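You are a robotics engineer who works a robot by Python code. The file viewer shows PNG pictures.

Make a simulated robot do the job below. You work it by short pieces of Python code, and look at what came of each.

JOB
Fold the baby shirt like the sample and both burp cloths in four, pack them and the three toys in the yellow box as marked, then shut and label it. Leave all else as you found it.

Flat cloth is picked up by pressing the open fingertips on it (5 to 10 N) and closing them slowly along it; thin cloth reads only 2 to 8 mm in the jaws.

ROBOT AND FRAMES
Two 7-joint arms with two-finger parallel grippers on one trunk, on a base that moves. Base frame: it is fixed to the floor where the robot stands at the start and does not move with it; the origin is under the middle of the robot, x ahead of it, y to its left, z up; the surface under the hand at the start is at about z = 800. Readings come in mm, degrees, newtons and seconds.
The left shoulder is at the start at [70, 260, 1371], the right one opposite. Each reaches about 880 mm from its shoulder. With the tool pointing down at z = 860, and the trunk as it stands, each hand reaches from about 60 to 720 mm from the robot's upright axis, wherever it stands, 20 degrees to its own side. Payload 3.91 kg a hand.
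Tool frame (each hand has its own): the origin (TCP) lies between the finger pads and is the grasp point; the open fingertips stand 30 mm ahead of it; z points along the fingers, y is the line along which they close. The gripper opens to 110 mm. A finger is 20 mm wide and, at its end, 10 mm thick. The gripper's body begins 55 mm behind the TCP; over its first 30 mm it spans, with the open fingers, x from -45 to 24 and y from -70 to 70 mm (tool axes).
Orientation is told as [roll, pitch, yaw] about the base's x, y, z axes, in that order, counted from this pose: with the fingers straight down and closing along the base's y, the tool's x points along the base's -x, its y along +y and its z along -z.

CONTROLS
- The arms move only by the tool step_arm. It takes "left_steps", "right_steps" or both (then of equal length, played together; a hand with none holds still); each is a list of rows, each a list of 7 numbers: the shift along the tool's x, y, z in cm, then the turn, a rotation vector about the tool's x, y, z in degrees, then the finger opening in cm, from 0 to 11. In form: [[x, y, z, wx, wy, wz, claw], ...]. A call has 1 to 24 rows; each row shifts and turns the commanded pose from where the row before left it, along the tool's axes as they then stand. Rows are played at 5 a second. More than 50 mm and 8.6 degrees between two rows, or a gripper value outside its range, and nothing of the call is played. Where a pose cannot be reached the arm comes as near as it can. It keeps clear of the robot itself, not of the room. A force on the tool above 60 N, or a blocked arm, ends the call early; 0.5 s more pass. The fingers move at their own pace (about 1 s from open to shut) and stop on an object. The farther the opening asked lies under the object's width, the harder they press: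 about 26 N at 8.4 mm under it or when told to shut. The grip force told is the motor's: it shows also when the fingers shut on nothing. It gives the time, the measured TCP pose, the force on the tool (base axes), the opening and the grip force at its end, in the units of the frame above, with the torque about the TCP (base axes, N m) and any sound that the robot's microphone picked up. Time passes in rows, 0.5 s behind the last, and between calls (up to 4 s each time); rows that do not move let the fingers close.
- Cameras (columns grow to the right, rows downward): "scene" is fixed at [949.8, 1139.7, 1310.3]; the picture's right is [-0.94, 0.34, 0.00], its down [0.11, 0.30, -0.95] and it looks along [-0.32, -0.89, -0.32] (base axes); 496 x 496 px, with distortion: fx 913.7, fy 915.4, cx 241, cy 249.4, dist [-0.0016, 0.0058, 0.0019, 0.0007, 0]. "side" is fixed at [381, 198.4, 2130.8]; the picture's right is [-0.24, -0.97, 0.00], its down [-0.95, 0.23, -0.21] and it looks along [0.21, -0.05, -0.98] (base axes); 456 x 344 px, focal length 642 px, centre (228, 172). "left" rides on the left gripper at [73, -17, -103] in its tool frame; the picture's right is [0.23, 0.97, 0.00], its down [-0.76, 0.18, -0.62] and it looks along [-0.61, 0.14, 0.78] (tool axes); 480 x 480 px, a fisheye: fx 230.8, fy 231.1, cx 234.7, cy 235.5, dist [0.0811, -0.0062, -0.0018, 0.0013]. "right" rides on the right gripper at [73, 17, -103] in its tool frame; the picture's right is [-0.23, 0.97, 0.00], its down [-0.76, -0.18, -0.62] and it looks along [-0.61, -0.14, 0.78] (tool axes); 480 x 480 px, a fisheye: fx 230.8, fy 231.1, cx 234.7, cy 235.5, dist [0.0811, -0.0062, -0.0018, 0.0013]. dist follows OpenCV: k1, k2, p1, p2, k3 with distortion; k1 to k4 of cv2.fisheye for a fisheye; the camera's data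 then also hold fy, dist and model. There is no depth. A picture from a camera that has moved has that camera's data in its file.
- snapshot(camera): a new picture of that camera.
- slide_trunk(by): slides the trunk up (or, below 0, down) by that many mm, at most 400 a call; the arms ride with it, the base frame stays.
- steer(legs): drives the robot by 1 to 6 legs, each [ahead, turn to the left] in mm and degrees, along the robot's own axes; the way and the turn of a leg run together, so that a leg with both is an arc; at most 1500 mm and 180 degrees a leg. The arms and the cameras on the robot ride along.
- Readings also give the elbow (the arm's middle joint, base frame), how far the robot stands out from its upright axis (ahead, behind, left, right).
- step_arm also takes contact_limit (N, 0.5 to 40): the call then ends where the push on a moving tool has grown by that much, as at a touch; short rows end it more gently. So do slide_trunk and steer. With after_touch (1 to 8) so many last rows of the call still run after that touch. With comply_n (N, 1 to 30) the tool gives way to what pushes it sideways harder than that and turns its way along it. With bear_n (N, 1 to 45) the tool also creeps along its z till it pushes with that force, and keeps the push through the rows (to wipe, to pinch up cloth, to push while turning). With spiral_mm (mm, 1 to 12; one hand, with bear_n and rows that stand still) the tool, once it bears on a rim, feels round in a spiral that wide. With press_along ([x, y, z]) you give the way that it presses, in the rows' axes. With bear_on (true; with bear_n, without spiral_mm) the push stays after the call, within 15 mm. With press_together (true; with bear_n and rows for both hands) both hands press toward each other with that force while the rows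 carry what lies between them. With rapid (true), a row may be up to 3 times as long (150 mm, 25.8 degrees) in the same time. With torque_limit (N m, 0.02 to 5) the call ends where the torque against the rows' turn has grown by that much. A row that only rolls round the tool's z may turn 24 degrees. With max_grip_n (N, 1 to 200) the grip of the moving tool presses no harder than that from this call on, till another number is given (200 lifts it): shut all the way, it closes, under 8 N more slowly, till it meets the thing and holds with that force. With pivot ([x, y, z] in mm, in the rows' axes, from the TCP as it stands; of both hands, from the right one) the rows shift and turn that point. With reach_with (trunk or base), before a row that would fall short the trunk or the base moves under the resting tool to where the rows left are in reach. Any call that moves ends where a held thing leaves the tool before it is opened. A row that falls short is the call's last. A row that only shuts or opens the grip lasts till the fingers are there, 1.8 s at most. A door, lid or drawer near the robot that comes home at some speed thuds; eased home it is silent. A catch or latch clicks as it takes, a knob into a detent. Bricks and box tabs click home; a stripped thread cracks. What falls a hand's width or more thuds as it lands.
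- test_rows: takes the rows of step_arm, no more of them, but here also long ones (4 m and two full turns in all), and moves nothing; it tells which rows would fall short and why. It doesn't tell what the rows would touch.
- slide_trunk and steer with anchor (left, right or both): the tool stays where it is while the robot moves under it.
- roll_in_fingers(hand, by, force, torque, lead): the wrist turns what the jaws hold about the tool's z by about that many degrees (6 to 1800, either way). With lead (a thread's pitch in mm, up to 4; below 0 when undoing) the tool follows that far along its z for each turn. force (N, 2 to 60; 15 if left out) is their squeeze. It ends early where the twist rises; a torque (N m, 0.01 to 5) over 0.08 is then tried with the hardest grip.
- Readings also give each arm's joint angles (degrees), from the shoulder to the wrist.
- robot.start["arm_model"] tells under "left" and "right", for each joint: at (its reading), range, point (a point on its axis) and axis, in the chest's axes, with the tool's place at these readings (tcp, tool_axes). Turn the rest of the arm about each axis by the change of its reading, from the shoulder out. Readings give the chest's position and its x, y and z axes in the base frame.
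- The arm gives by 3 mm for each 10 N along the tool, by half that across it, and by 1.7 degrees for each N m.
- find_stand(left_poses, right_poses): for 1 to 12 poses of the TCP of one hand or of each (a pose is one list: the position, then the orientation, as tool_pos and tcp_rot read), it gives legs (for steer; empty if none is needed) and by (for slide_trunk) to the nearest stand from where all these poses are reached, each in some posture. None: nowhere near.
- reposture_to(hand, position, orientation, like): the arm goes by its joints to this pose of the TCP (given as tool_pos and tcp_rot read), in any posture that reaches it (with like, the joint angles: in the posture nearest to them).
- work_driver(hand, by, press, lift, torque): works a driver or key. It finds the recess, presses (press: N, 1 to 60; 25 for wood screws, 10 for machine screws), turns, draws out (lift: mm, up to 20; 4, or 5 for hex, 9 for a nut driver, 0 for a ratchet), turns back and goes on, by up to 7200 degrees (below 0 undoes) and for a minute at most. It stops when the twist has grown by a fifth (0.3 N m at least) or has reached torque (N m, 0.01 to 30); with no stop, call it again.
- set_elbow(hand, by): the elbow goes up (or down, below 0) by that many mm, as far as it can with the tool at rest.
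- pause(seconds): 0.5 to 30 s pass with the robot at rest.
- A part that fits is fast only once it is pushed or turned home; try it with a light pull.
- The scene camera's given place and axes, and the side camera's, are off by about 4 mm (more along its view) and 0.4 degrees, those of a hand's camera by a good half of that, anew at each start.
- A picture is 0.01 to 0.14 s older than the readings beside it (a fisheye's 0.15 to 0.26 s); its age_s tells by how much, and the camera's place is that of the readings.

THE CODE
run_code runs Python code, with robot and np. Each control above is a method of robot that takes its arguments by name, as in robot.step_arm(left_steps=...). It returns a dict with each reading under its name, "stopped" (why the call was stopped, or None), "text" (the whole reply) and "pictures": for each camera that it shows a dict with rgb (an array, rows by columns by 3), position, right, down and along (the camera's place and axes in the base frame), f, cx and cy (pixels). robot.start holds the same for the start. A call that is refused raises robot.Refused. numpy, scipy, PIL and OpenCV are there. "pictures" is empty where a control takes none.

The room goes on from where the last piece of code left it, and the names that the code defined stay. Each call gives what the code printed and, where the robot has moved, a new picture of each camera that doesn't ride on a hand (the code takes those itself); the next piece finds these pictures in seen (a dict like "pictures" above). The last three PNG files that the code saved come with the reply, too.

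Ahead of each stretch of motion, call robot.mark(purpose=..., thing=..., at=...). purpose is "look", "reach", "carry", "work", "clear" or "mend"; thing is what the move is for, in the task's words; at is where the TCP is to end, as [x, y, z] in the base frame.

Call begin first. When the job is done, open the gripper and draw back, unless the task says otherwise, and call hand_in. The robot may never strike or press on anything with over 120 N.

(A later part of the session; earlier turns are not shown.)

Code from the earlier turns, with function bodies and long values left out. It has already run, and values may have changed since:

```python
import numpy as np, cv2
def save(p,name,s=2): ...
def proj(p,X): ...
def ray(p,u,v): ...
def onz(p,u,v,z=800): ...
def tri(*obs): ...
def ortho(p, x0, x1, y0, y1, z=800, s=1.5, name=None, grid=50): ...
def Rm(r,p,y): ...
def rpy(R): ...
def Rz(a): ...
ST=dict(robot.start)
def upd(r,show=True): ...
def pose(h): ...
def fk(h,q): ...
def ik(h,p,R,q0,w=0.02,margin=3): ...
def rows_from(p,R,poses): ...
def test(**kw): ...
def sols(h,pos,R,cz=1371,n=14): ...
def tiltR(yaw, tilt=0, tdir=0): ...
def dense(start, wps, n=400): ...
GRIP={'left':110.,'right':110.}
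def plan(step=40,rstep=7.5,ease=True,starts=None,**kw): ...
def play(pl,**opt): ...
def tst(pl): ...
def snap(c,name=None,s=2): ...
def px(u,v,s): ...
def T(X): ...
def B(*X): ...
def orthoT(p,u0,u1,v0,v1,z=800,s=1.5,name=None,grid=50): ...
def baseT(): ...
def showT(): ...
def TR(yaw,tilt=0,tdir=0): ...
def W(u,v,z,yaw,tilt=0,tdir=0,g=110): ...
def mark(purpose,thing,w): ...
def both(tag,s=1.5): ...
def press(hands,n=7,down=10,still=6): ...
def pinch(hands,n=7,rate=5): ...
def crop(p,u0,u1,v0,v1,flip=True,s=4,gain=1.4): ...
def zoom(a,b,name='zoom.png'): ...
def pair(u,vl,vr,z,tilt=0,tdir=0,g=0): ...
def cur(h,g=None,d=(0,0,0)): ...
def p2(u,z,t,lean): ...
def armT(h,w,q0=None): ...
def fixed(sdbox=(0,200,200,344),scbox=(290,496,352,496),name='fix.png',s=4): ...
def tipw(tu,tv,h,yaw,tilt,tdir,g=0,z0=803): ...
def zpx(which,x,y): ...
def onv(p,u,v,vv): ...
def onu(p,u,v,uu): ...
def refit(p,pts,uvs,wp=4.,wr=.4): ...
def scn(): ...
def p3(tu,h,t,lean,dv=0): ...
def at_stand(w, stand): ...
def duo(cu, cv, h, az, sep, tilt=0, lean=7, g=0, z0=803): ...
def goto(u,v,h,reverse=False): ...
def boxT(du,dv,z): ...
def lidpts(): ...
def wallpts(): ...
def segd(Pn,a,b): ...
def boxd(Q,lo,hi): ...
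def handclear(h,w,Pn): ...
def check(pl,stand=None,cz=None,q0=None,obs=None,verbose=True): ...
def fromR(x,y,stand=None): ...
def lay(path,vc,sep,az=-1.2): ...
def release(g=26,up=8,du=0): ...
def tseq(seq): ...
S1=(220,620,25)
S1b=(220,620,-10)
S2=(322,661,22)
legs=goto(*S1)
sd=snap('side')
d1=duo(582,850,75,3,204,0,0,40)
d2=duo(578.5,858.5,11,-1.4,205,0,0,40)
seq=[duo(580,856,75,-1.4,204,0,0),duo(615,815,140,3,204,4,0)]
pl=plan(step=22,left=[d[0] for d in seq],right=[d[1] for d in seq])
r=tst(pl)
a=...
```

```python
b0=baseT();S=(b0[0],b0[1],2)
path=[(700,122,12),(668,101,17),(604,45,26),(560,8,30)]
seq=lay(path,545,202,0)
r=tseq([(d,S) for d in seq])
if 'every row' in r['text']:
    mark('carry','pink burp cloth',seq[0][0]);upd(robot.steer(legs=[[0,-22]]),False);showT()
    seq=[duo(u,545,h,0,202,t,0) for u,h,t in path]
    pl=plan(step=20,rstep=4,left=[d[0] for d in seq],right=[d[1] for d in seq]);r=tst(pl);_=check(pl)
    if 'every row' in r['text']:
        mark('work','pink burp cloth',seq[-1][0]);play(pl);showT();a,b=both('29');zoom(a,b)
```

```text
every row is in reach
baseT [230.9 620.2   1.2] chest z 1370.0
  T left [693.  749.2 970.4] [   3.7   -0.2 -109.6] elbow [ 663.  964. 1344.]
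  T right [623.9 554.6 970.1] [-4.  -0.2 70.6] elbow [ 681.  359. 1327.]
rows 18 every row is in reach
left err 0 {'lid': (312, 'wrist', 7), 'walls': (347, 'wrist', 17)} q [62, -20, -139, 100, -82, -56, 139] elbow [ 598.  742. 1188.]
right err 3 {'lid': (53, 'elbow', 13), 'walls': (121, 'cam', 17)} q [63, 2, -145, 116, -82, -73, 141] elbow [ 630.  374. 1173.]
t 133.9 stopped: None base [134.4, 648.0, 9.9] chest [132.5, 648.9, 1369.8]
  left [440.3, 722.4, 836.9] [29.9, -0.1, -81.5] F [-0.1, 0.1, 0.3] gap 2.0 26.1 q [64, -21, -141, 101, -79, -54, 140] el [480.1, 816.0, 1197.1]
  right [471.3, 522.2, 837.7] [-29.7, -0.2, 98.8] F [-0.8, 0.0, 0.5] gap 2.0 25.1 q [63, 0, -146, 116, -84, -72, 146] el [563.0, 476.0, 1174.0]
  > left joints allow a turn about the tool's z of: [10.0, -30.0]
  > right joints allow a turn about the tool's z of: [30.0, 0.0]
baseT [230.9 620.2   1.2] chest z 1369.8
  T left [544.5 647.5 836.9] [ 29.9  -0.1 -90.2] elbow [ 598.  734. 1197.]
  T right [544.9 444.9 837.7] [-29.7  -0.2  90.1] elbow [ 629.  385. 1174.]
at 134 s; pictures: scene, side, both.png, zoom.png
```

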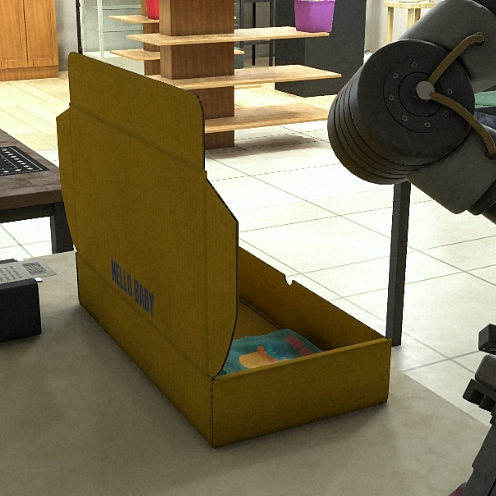

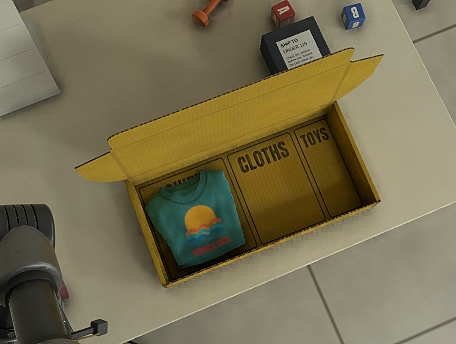

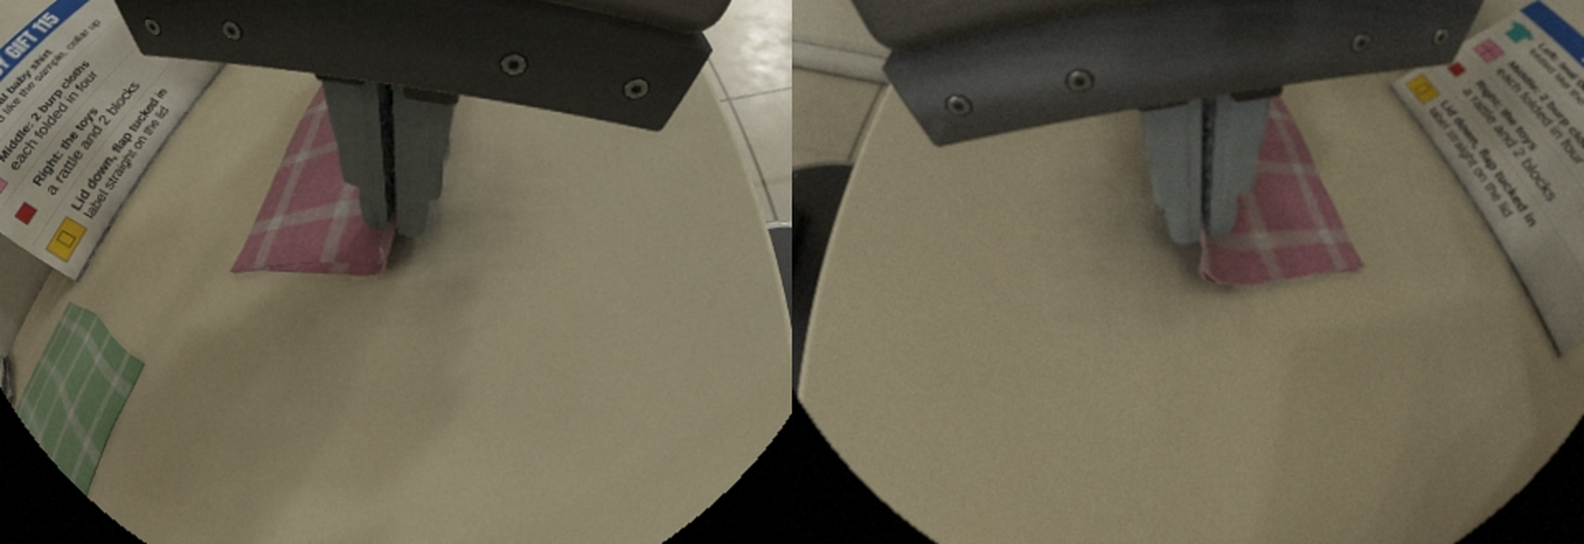

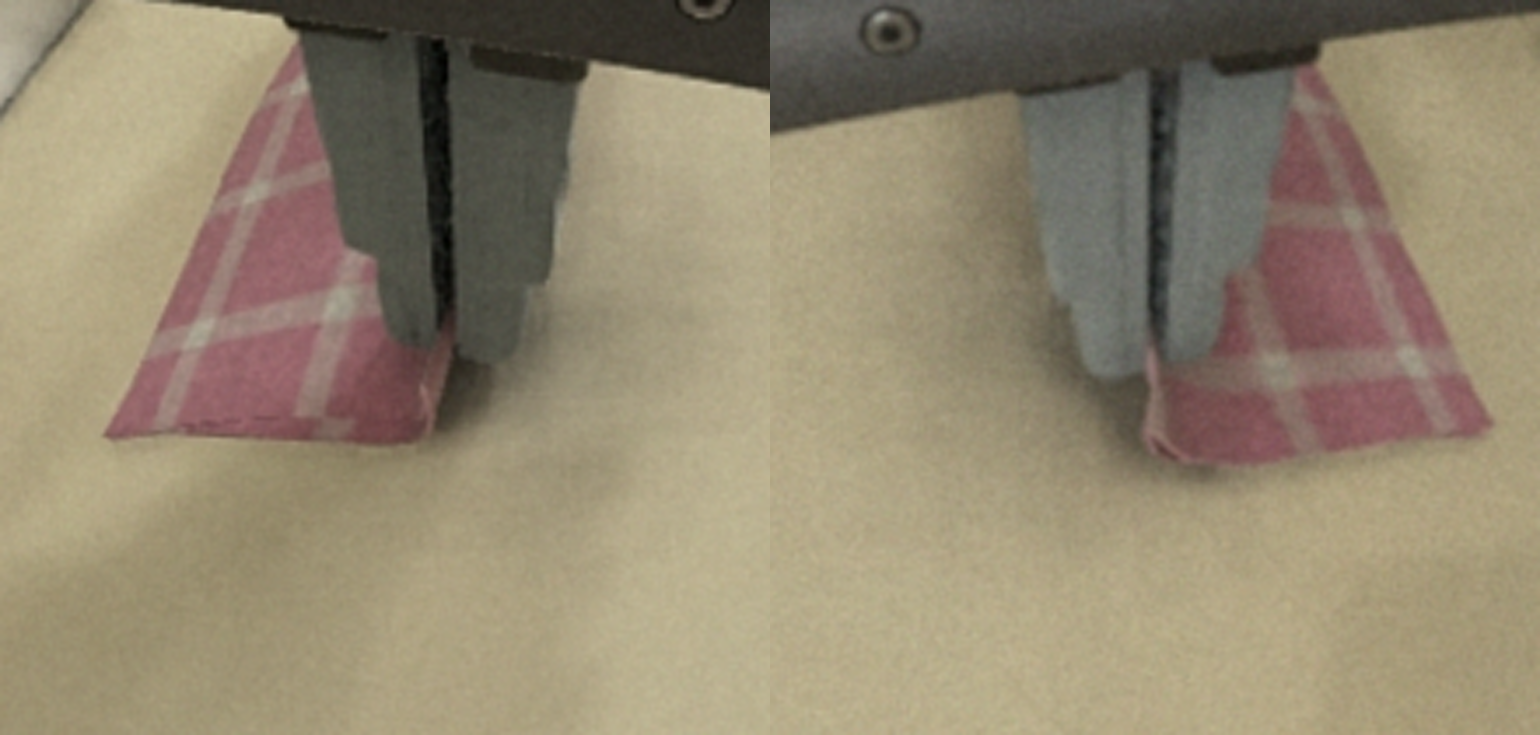

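```python
rel=release(22,7)
seq=[duo(568,546,45,0,202,24,0,30),duo(660,575,115,-12,204,5,0,40)]
pl=plan(step=30,starts={h:rel[h][-1] for h in rel},left=[d[0] for d in seq],right=[d[1] for d in seq])
for h in pl: pl[h]=rel[h]+pl[h]
r=tst(pl);_=check(pl)
if 'every row' in r['text']:
    mark('clear','pink burp cloth',seq[-1][0]);play(pl);a,b=both('30')
    _=orthoT(b,500,760,380,700,803,2.2,'o2.png',25)
    mark('reach','green burp cloth',B(750,900,948))
    upd(robot.steer(legs=[[0,24],[105,0]]),False);showT();a,b=both('31')
    _=orthoT(a,680,1020,700,1020,801,2.2,'o1.png',25)
```

```text
rows 11 right hand would fall short: row 2 (row 2: the arm would meet the other arm; short by 4.0 mm and 1.0 degrees; another posture of the arm reaches the last pose; with reach_with the robot looks for a place from which the rows are in reach)
left err 0 {'lid': (333, 'wrist', 5), 'walls': (350, 'wrist', 0)} q [87, 3, -121, 99, -59, -13, 82] elbow [ 673.  879. 1335.]
right err 5 {'lid': (76, 'elbow', 5), 'walls': (122, 'cam', 0)} q [86, 17, -122, 117, -63, -23, 110] elbow [ 675.  283. 1326.]
at 134 s; pictures: scene, side
```

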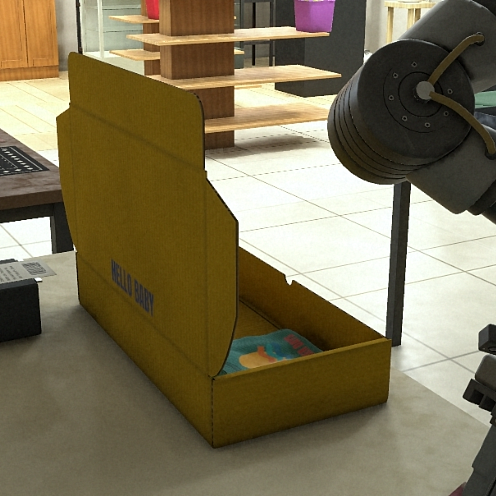

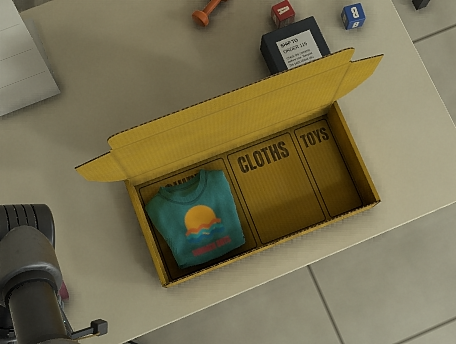

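```python
r1=duo(560,546,10,0,203,28,0,13);r2=duo(560,546,15,0,204,26,0,22)
rel={'left':[r1[0],r2[0],r2[0]],'right':[r1[1],r2[1],r2[1]]}
seq=[duo(570,546,48,0,206,20,0,30),duo(660,575,115,-12,204,5,0,40)]
pl=plan(step=30,starts={h:rel[h][-1] for h in rel},left=[d[0] for d in seq],right=[d[1] for d in seq])
for h in pl: pl[h]=rel[h]+pl[h]
r=tst(pl)
if 'every row' in r['text']:
    mark('clear','pink burp cloth',seq[-1][0]);play(pl);a,b=both('30')
    _=orthoT(b,500,760,380,700,803,2.2,'o2.png',25)
    mark('reach','green burp cloth',B(750,900,948))
    upd(robot.steer(legs=[[0,24],[105,0]]),False);showT();a,b=both('31')
    _=orthoT(a,680,1020,700,1020,801,2.2,'o1.png',25)
```

```text
rows 10 every row is in reach
t 136.8 stopped: None base [134.4, 648.0, 9.9] chest [132.8, 648.7, 1369.6]
  left [568.9, 770.2, 948.6] [5.2, 0.1, -92.9] F [-0.2, 0.3, 0.0] gap 40.9 0.0 q [87, 2, -121, 99, -59, -13, 83] el [531.0, 970.0, 1335.0]
  right [555.9, 566.6, 947.6] [-5.5, 0.0, 86.9] F [-0.3, -0.2, 0.1] gap 40.7 0.1 q [84, 18, -120, 117, -65, -24, 110] el [621.0, 378.0, 1319.0]
  > left joints allow a turn about the tool's z of: [260.0, -90.0]
  > right joints allow a turn about the tool's z of: [60.0, -280.0]
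baseT [323.2 666.1  25.4] chest z 1369.6
  T left [713.  897.4 948.5] [  5.2   0.1 -77.6] elbow [ 625. 1081. 1335.]
  T right [754.4 698.3 948.1] [ -5.5  -0.  102.2] elbow [ 868.  534. 1319.]
at 140 s; pictures: scene, side, o2.png, both.png, o1.png
```

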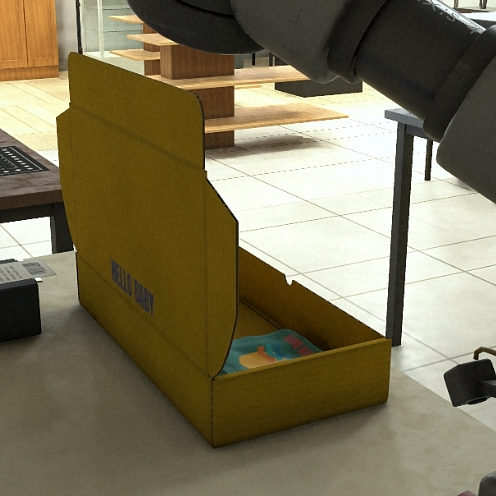

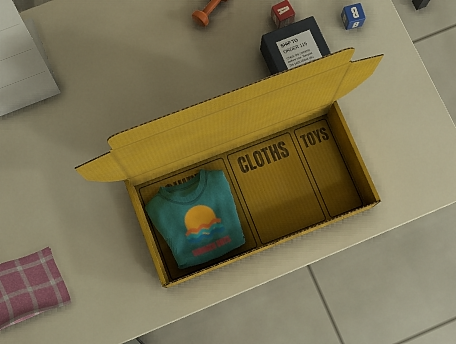

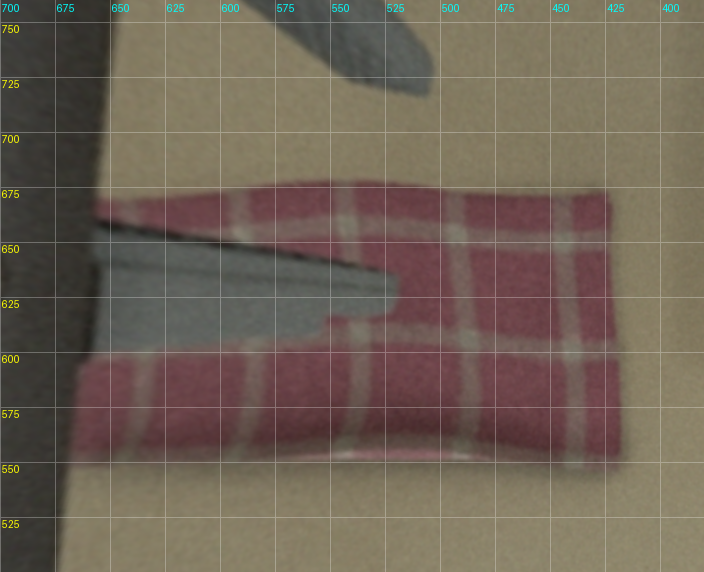

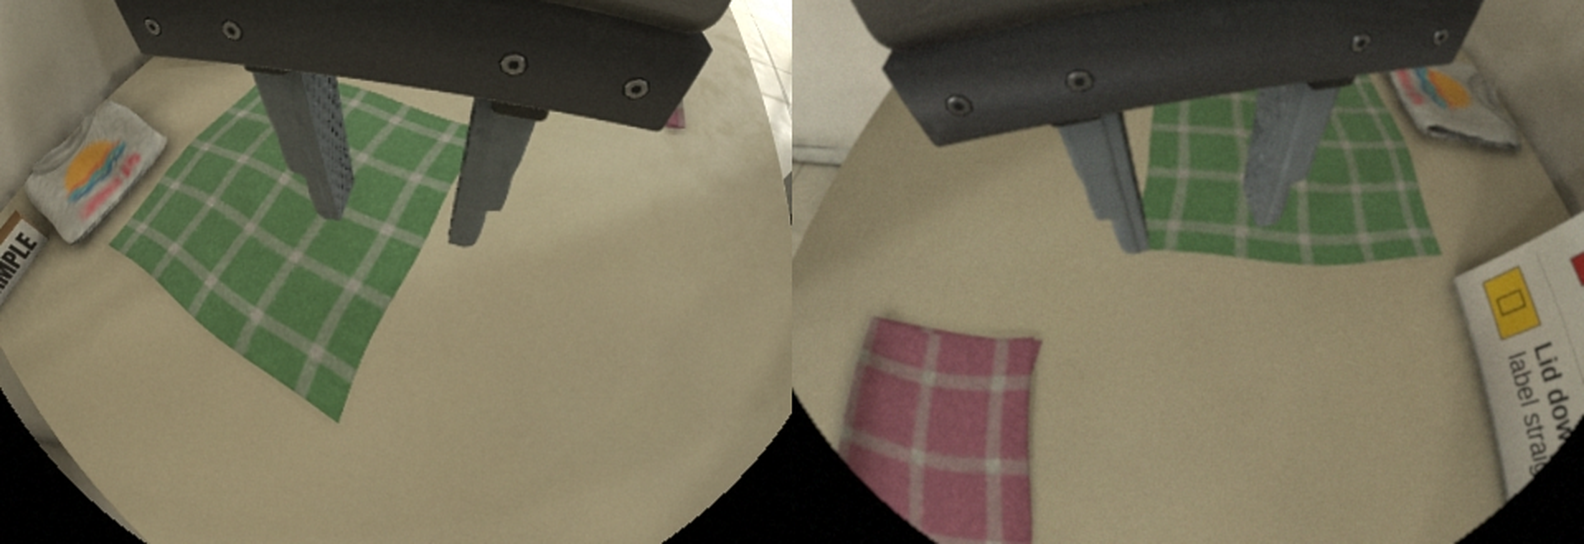

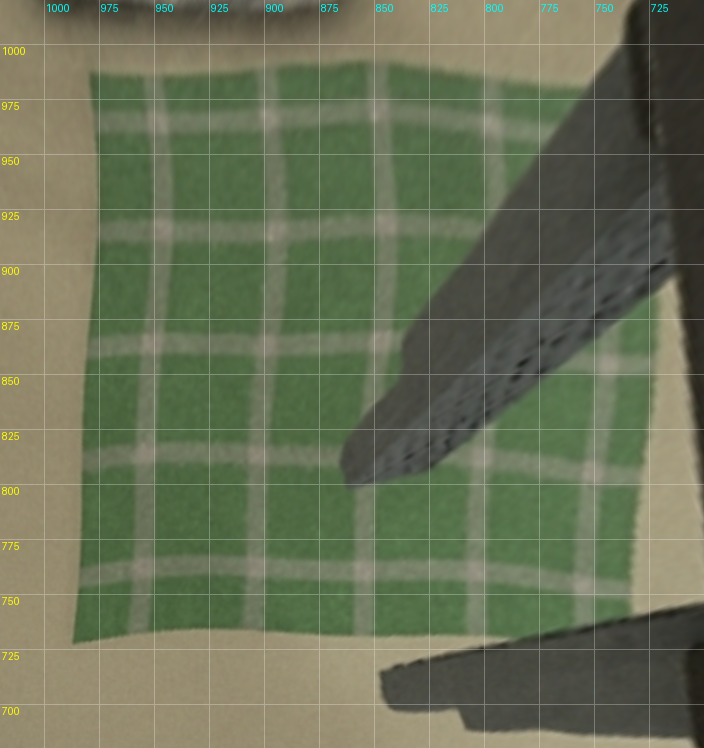

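```python
d1=duo(835,845,65,1,204,0,0,40);d2=duo(855.5,854,11,-1.3,206,0,0,40)
pl=plan(step=35,left=[d1[0],d2[0]],right=[d1[1],d2[1]]);r=tst(pl)
if 'every row' in r['text']:
    mark('reach','green burp cloth',d2[0]);play(pl)
    mark('work','green burp cloth',B(858,957,831))
    r=press(['left','right'],n=7,down=7,still=5)
    if min(ST['left_force'][2],ST['right_force'][2])>4: r=pinch(['left','right'],n=7,rate=6)
    showT();a,b=both('32')
```

```text
rows 7 left hand would fall short: row 7 (row 7: joint 3 at its end (1 is at the shoulder); short by 6.0 mm and 0.0 degrees; another posture of the arm reaches the last pose; with reach_with the robot looks for a place from which the rows are in reach)
at 140 s; pictures: scene, side
```

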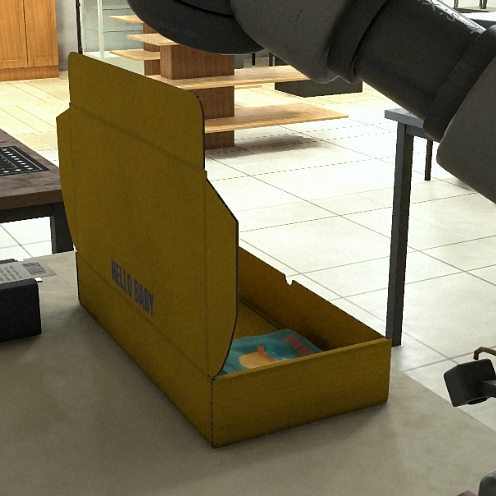

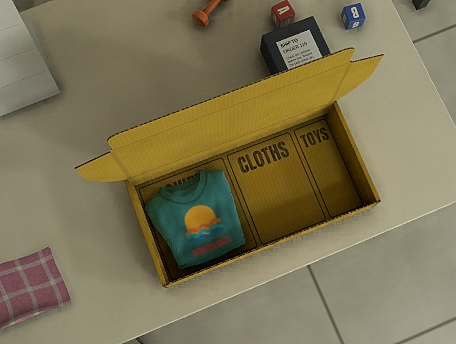

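```python
mark('reach','green burp cloth',d2[0]);upd(robot.slide_trunk(by=-55),False)
d1=duo(838,846,45,1,204,0,0,40)
pl=plan(step=35,left=[d1[0],d2[0]],right=[d1[1],d2[1]]);r=tst(pl)
if 'every row' in r['text']:
    play(pl)
    mark('work','green burp cloth',B(858,957,831))
    r=press(['left','right'],n=7,down=7,still=5)
    if min(ST['left_force'][2],ST['right_force'][2])>4: r=pinch(['left','right'],n=7,rate=6)
    showT();a,b=both('32')
```

```text
rows 7 every row is in reach
t 143.5 stopped: None base [218.5, 707.2, 34.1] chest [220.2, 707.2, 1315.0]
  left [703.7, 1075.7, 843.5] [0.0, 0.1, -82.5] F [-0.3, 0.3, 0.4] gap 40.9 0.1 q [77, -13, -130, 35, -56, 21, 33] el [485.0, 1064.9, 1215.0]
  right [730.3, 871.8, 844.1] [0.1, 0.1, 97.6] F [0.1, -0.4, 0.0] gap 40.7 0.2 q [80, 14, -118, 82, -58, -6, 95] el [764.0, 677.0, 1236.0]
  > left joints allow a turn about the tool's z of: [220.0, -160.0]
  > right joints allow a turn about the tool's z of: [90.0, -280.0]
t 145.7 stopped: None base [218.5, 707.2, 34.1] chest [218.9, 706.5, 1315.0]
  left [703.4, 1075.8, 831.3] [0.1, 0.1, -82.6] F [0.0, 0.3, 5.9] gap 38.1 0.3 q [75, -15, -133, 30, -55, 23, 32] el [484.0, 1053.0, 1201.0]
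  right [729.2, 872.5, 831.3] [0.0, 0.1, 97.4] F [-0.4, -0.6, 7.7] gap 39.6 0.1 q [78, 14, -119, 80, -58, -6, 94] el [760.0, 680.0, 1225.0]
  > left joints allow a turn about the tool's z of: [220.0, -150.0]
  > right joints allow a turn about the tool's z of: [90.0, -280.0]
t 148.8 stopped: None base [218.5, 707.2, 34.1] chest [218.9, 706.5, 1315.0]
  left [703.7, 1075.1, 831.3] [0.2, 0.1, -82.8] F [-0.8, 0.1, 6.3] gap 1.8 26.1 q [75, -15, -132, 30, -55, 23, 32] el [484.0, 1053.0, 1201.0]
  right [729.2, 872.8, 831.4] [-0.3, 0.0, 97.6] F [0.4, 0.1, 7.1] gap 2.0 25.8 q [78, 14, -118, 80, -58, -6, 94] el [760.0, 680.0, 1225.0]
  > left joints allow a turn about the tool's z of: [220.0, -150.0]
  > right joints allow a turn about the tool's z of: [90.0, -280.0]
baseT [323.  666.   25.4] chest z 1315.0
  T left [858.2 956.3 831.3] [  0.2   0.1 -91.5] elbow [ 638.  968. 1201.]
  T right [852.8 752.5 831.4] [-0.3  0.  88.9] elbow [ 854.  557. 1225.]
at 149 s; pictures: scene, side, both.png
```

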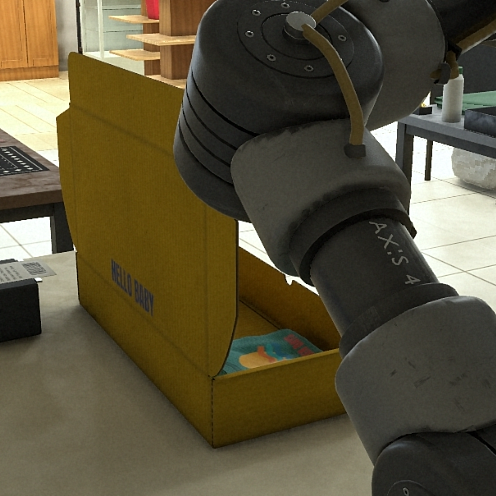

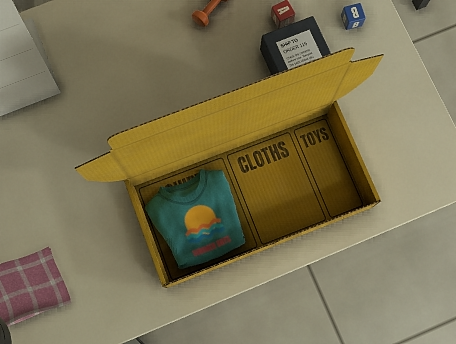

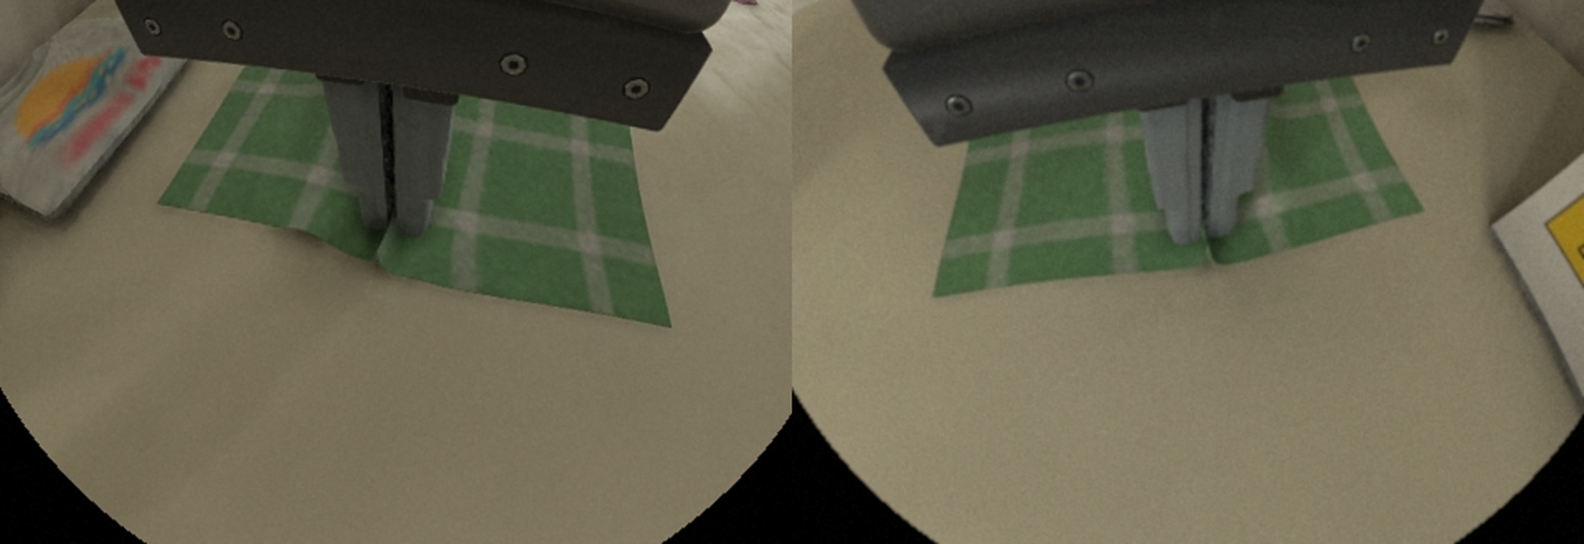

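```python
mark('work','green burp cloth',B(858,956,910));upd(robot.slide_trunk(by=75),False);showT()
def layline(end,az,path,sep,lean=0):
    e=np.array([np.cos(np.radians(az)),np.sin(np.radians(az))]);return [duo(*(np.array(end)+e*s),h,az,sep,t,lean) for s,h,t in path]
seq=[duo(845,845,132,-8,202,5,0)]+layline((680,880),-20,[(140,122,12),(108,101,17),(44,45,24),(0,8,27)],202)
pl=plan(step=20,rstep=4,left=[d[0] for d in seq],right=[d[1] for d in seq]);r=tst(pl);_=check(pl)
if 'every row' in r['text']:
    mark('work','green burp cloth',seq[-1][0]);play(pl);showT();a,b=both('33')
```

```text
baseT [322.9 666.   25.4] chest z 1389.6
  T left [858.3 956.7 902.5] [  0.1  -0.1 -91.4] elbow [ 637.  967. 1272.]
  T right [853.6 751.5 902.8] [-0.1  0.  88.8] elbow [ 854.  555. 1298.]
rows 18 right hand would fall short: row 18 (row 18: the arm would meet the robot's body; short by 9.0 mm and 1.0 degrees; another posture of the arm reaches the last pose; with reach_with the robot looks for a place from which the rows are in reach)
left err 0 {'lid': (604, 'wrist', 6), 'walls': (682, 'body', 7)} q [70, 22, -132, 93, -12, -29, 11] elbow [ 523. 1180. 1246.]
right err 7 {'lid': (292, 'upper', 0), 'walls': (457, 'cam', 0)} q [61, -21, -132, 81, -82, -32, 163] elbow [ 694.  728. 1205.]
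at 150 s; pictures: scene, side
```

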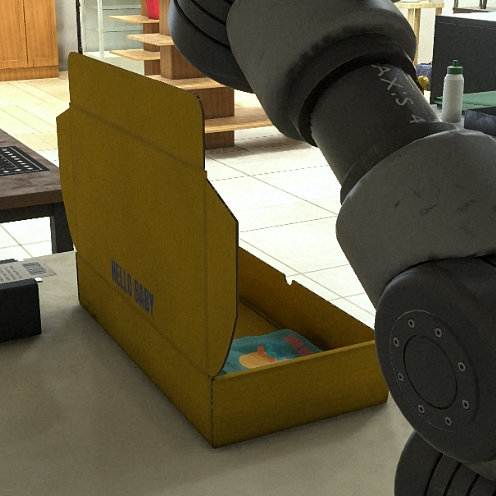

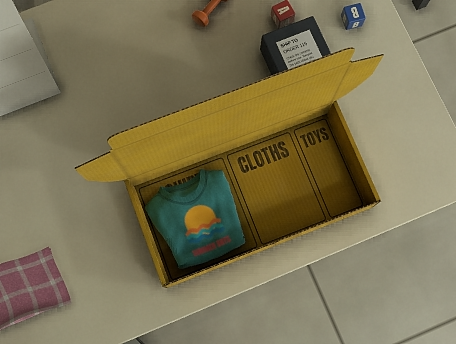

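```python
END=(705,850)
seq=[duo(855,830,132,-8,202,5,0)]+layline(END,-18,[(140,122,12),(108,101,16),(44,45,22),(0,8,25)],202)
pl=plan(step=20,rstep=4,left=[d[0] for d in seq],right=[d[1] for d in seq]);r=tst(pl);_=check(pl)
r2=test(left=[seq[-1][0],duo(730,850,60,20,140,0,5)[0],duo(757,833,-2,72,84,0,10)[0]],right=[seq[-1][1],duo(730,850,60,20,140,0,5)[1],duo(757,833,-2,72,84,0,10)[1]])
if 'every row' in r['text'] and 'every row' in r2['text']:
    mark('work','green burp cloth',seq[-1][0]);play(pl);showT();a,b=both('33')
```

```text
rows 18 every row is in reach
left err 0 {'lid': (582, 'wrist', 6), 'walls': (663, 'body', 7)} q [71, 15, -131, 89, -19, -29, 20] elbow [ 552. 1147. 1248.]
right err 0 {'lid': (291, 'upper', 0), 'walls': (439, 'cam', 6)} q [62, -14, -131, 88, -82, -37, 161] elbow [ 730.  697. 1204.]
every row is in reach
t 154.5 stopped: None base [218.5, 707.2, 34.1] chest [220.9, 706.8, 1389.0]
  left [571.9, 1048.2, 838.8] [24.7, 0.2, -99.0] F [0.1, 0.4, -0.4] gap 1.8 25.7 q [67, 19, -123, 90, -23, -31, 15] el [355.0, 1226.0, 1229.0]
  right [539.8, 849.9, 839.0] [-24.8, 0.3, 80.4] F [-0.7, 0.0, 0.4] gap 2.0 25.8 q [63, -15, -132, 88, -81, -35, 161] el [615.0, 804.0, 1209.0]
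  > left joints allow a turn about the tool's z of: [200.0, -270.0]
  > right joints allow a turn about the tool's z of: [10.0, -90.0]
baseT [323.  666.   25.4] chest z 1389.0
  T left [723.9 949.6 838.8] [  24.7    0.2 -107.7] elbow [ 536. 1158. 1229.]
  T right [662.1 758.5 839. ] [-24.8   0.3  71.7] elbow [ 730.  702. 1209.]
at 155 s; pictures: scene, side, both.png
```

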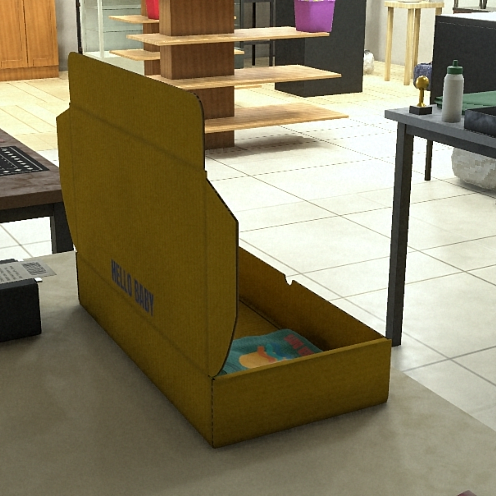

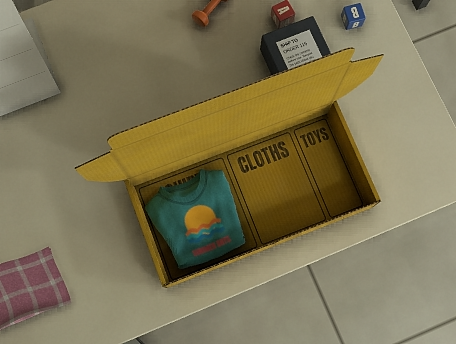

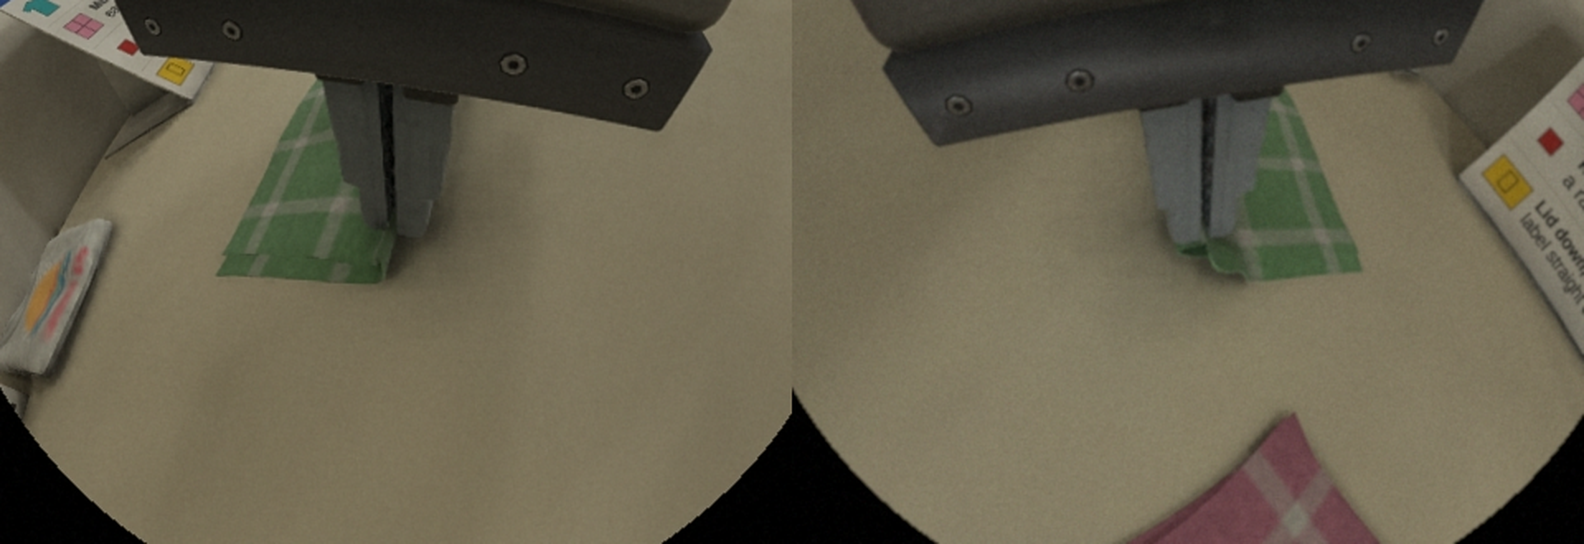

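```python
save(np.hstack([crop(a,200,360,130,250,s=5),crop(b,120,280,130,250,s=5)]),'zoom.png',1)
```

```text
at 155 s; pictures: zoom.png
```

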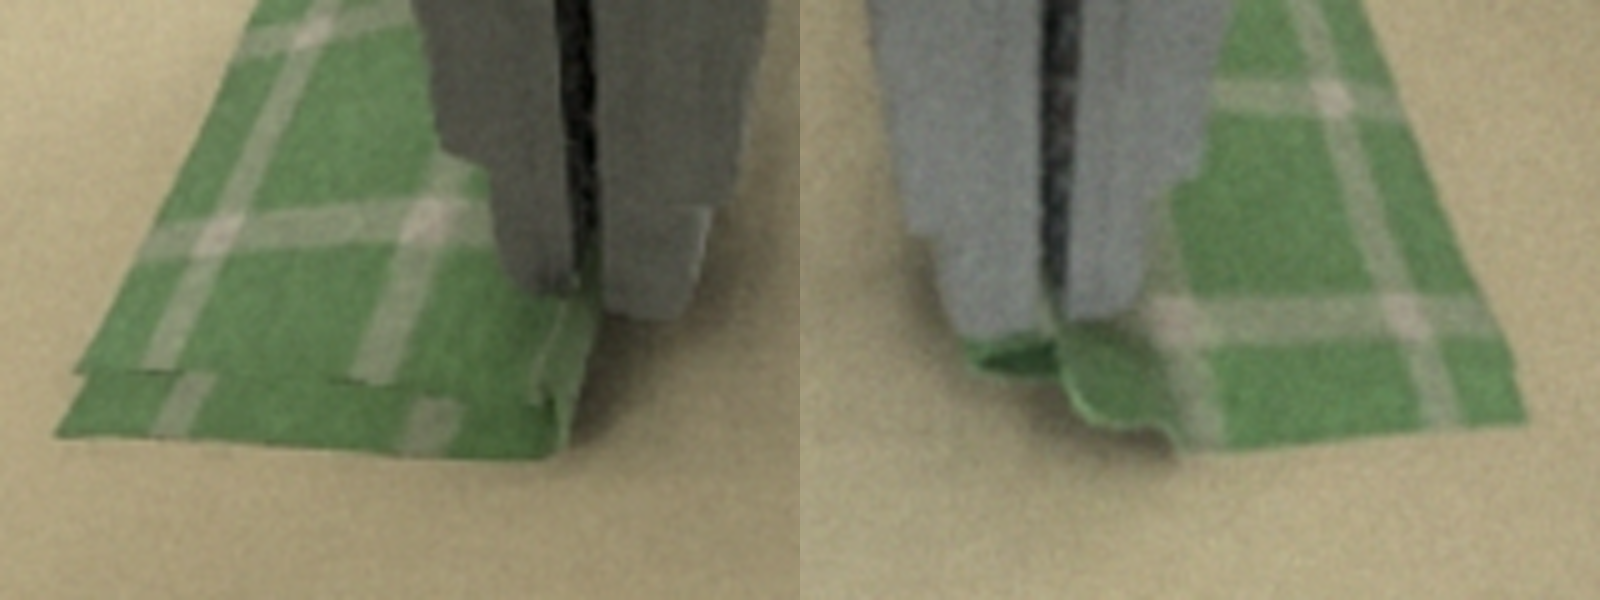

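```python
r1=layline(END,-18,[(-1,10,24)],203)[0];r2=layline(END,-18,[(-2,15,22)],204)[0]
f=lambda w,g:(w[0],w[1],g)
rel={'left':[f(r1[0],13),f(r2[0],22),f(r2[0],22)],'right':[f(r1[1],13),f(r2[1],22),f(r2[1],22)]}
seq=[duo(712,848,48,-15,204,16,0,30),duo(745,838,105,25,170,4,3,40),duo(757,833,100,55,140,0,6,40)]
pl=plan(step=30,starts={h:rel[h][-1] for h in rel},left=[d[0] for d in seq],right=[d[1] for d in seq])
for h in pl: pl[h]=rel[h]+pl[h]
r=tst(pl)
if 'every row' in r['text']:
    mark('reach','green burp cloth',seq[-1][0]);play(pl);showT();a,b=both('34')
    _=orthoT(a,620,900,680,1000,803,2.2,'o1.png',25);_=orthoT(b,620,900,680,1000,803,2.2,'o2.png',25)
```

```text
rows 16 every row is in reach
t 158.2 stopped: None base [218.5, 707.2, 34.1] chest [220.1, 707.2, 1389.6]
  left [556.7, 970.9, 932.8] [-0.2, -6.1, -26.4] F [-0.1, 0.0, 0.0] gap 39.8 0.1 q [70, 8, -102, 96, -71, -24, 115] el [413.0, 1179.0, 1253.0]
  right [687.4, 906.6, 934.2] [-0.2, -5.9, 153.8] F [-0.2, -0.4, 0.1] gap 40.0 0.0 q [85, 9, -124, 86, -50, 1, 47] el [754.0, 708.0, 1337.0]
  > left joints allow a turn about the tool's z of: [300.0, -60.0]
  > right joints allow a turn about the tool's z of: [140.0, -230.0]
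baseT [323.  666.   25.4] chest z 1389.6
  T left [697.2 875.5 932.8] [ -0.2  -6.1 -35.1] elbow [ 587. 1103. 1253.]
  T right [816.6 792.2 934.2] [ -0.2  -5.9 145.1] elbow [ 852.  586. 1337.]
at 158 s; pictures: scene, side, both.png, o1.png, o2.png
```

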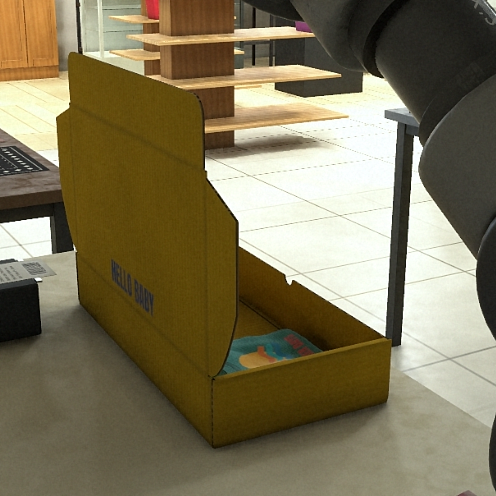

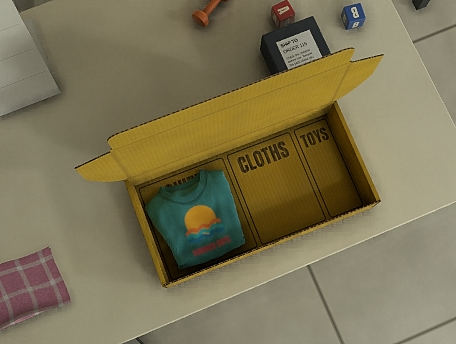

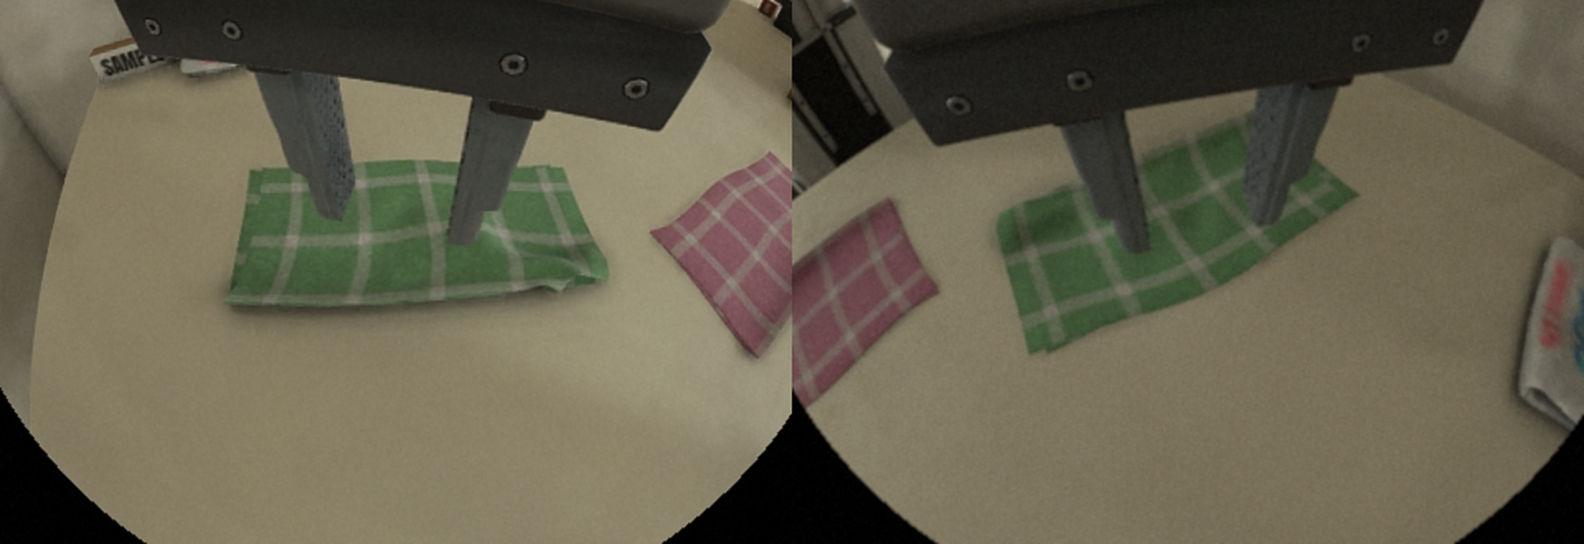

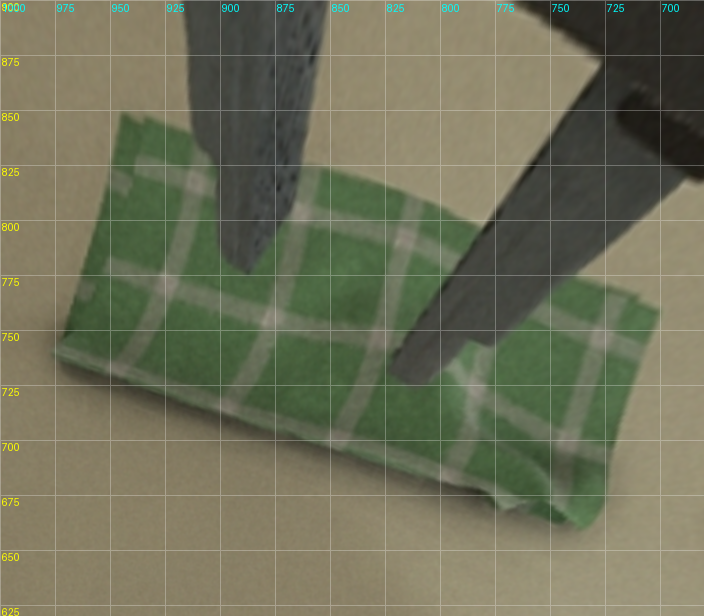

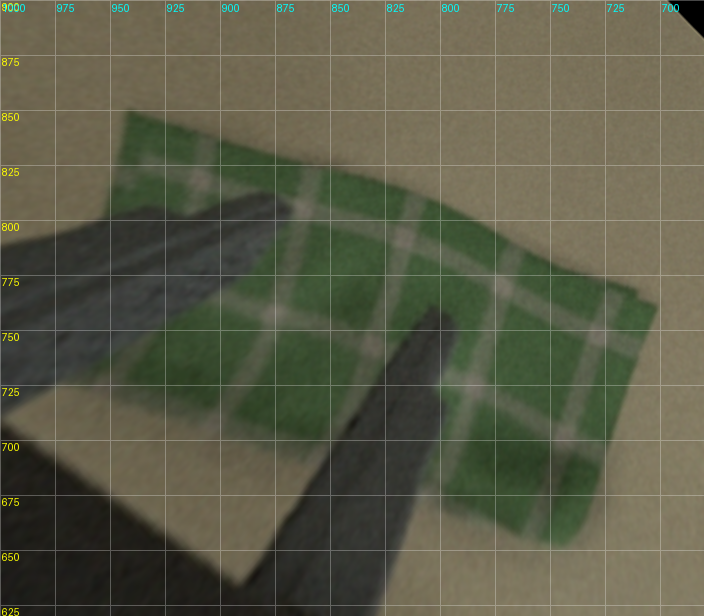

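```python
save(np.hstack([crop(a,100,260,130,250,s=5),crop(b,230,390,100,220,s=5)]),'zoom.png',1)
```

```text
at 158 s; pictures: zoom.png
```

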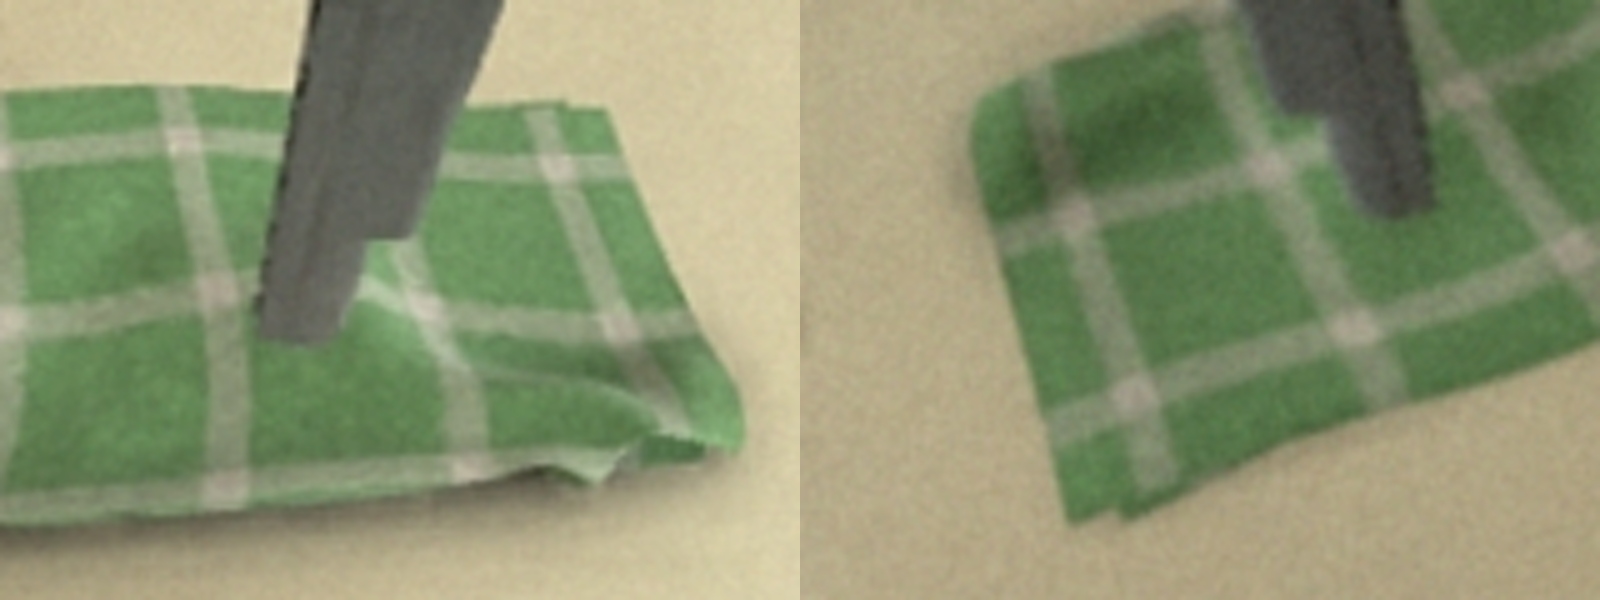

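```python
d1=duo(755.5,836,55,68,105,0,9,40);d2=duo(755.5,837,13,72,88,0,10,40)
pl=plan(step=28,left=[d1[0],d2[0]],right=[d1[1],d2[1]]);r=tst(pl)
if 'every row' in r['text']:
    mark('reach','green burp cloth',d2[0]);play(pl)
    mark('work','green burp cloth',B(711,851,833))
    r=press(['left','right'],n=7,down=7,still=5)
    if min(ST['left_force'][2],ST['right_force'][2])>4: r=pinch(['left','right'],n=7,rate=6)
    showT();a,b=both('35');zoom(a,b)
    def tip(h): p,R=pose(h);return T(p+30*R[:,2])
    print(tip('left'),tip('right'),np.linalg.norm(tip('left')-tip('right')))
```

```text
rows 5 every row is in reach
t 159.6 stopped: None base [218.5, 707.2, 34.1] chest [220.4, 707.1, 1389.0]
  left [571.5, 950.5, 845.8] [-0.2, -9.9, -9.4] F [-0.1, 0.3, 0.0] gap 39.8 0.1 q [60, 5, -105, 82, -58, -32, 118] el [400.0, 1145.0, 1191.0]
  right [668.1, 932.7, 844.8] [-0.3, -10.1, 170.8] F [0.1, -0.7, 0.0] gap 40.0 0.1 q [74, 1, -128, 64, -44, 10, 23] el [710.0, 744.0, 1263.0]
  > left joints allow a turn about the tool's z of: [310.0, -200.0]
  > right joints allow a turn about the tool's z of: [240.0, -200.0]
t 160.9 stopped: None base [218.5, 707.2, 34.1] chest [219.0, 706.6, 1389.2]
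  left [573.5, 949.5, 833.1] [-0.1, -10.0, -9.5] F [-0.6, 1.0, 8.1] gap 39.8 0.0 q [58, 4, -105, 79, -56, -32, 115] el [399.0, 1139.0, 1184.0]
  right [666.2, 933.5, 832.8] [-0.3, -9.8, 170.7] F [1.3, -0.4, 8.2] gap 40.0 0.1 q [72, 0, -129, 61, -44, 10, 22] el [703.0, 747.0, 1253.0]
  > left joints allow a turn about the tool's z of: [310.0, -190.0]
  > right joints allow a turn about the tool's z of: [250.0, -200.0]
t 169.1 stopped: None base [218.5, 707.2, 34.1] chest [218.8, 706.4, 1389.0]
  left [574.4, 949.1, 833.1] [0.3, -10.1, -9.3] F [0.0, 0.1, 6.8] gap 6.2 3.2 q [58, 4, -105, 79, -56, -32, 115] el [400.0, 1138.0, 1183.0]
  right [665.2, 933.9, 833.0] [-0.3, -10.0, 170.8] F [-1.1, -0.9, 7.3] gap 2.9 26.0 q [72, 0, -129, 61, -44, 10, 22] el [702.1, 748.0, 1252.0]
  > left joints allow a turn about the tool's z of: [310.0, -190.0]
  > right joints allow a turn about the tool's z of: [250.0, -200.0]
baseT [323.  666.   25.4] chest z 1389.0
  T left [711.4 851.3 833.1] [  0.3 -10.1 -18. ] elbow [ 568. 1064. 1183.]
  T right [798.8 822.5 833. ] [ -0.3 -10.  162.1] elbow [ 807.  633. 1252.]
[716.40451457 849.81900707 803.56530946] [793.89968171 824.28635423 803.45617239] 81.59307079170205
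at 169 s; pictures: scene, side, both.png, zoom.png
```

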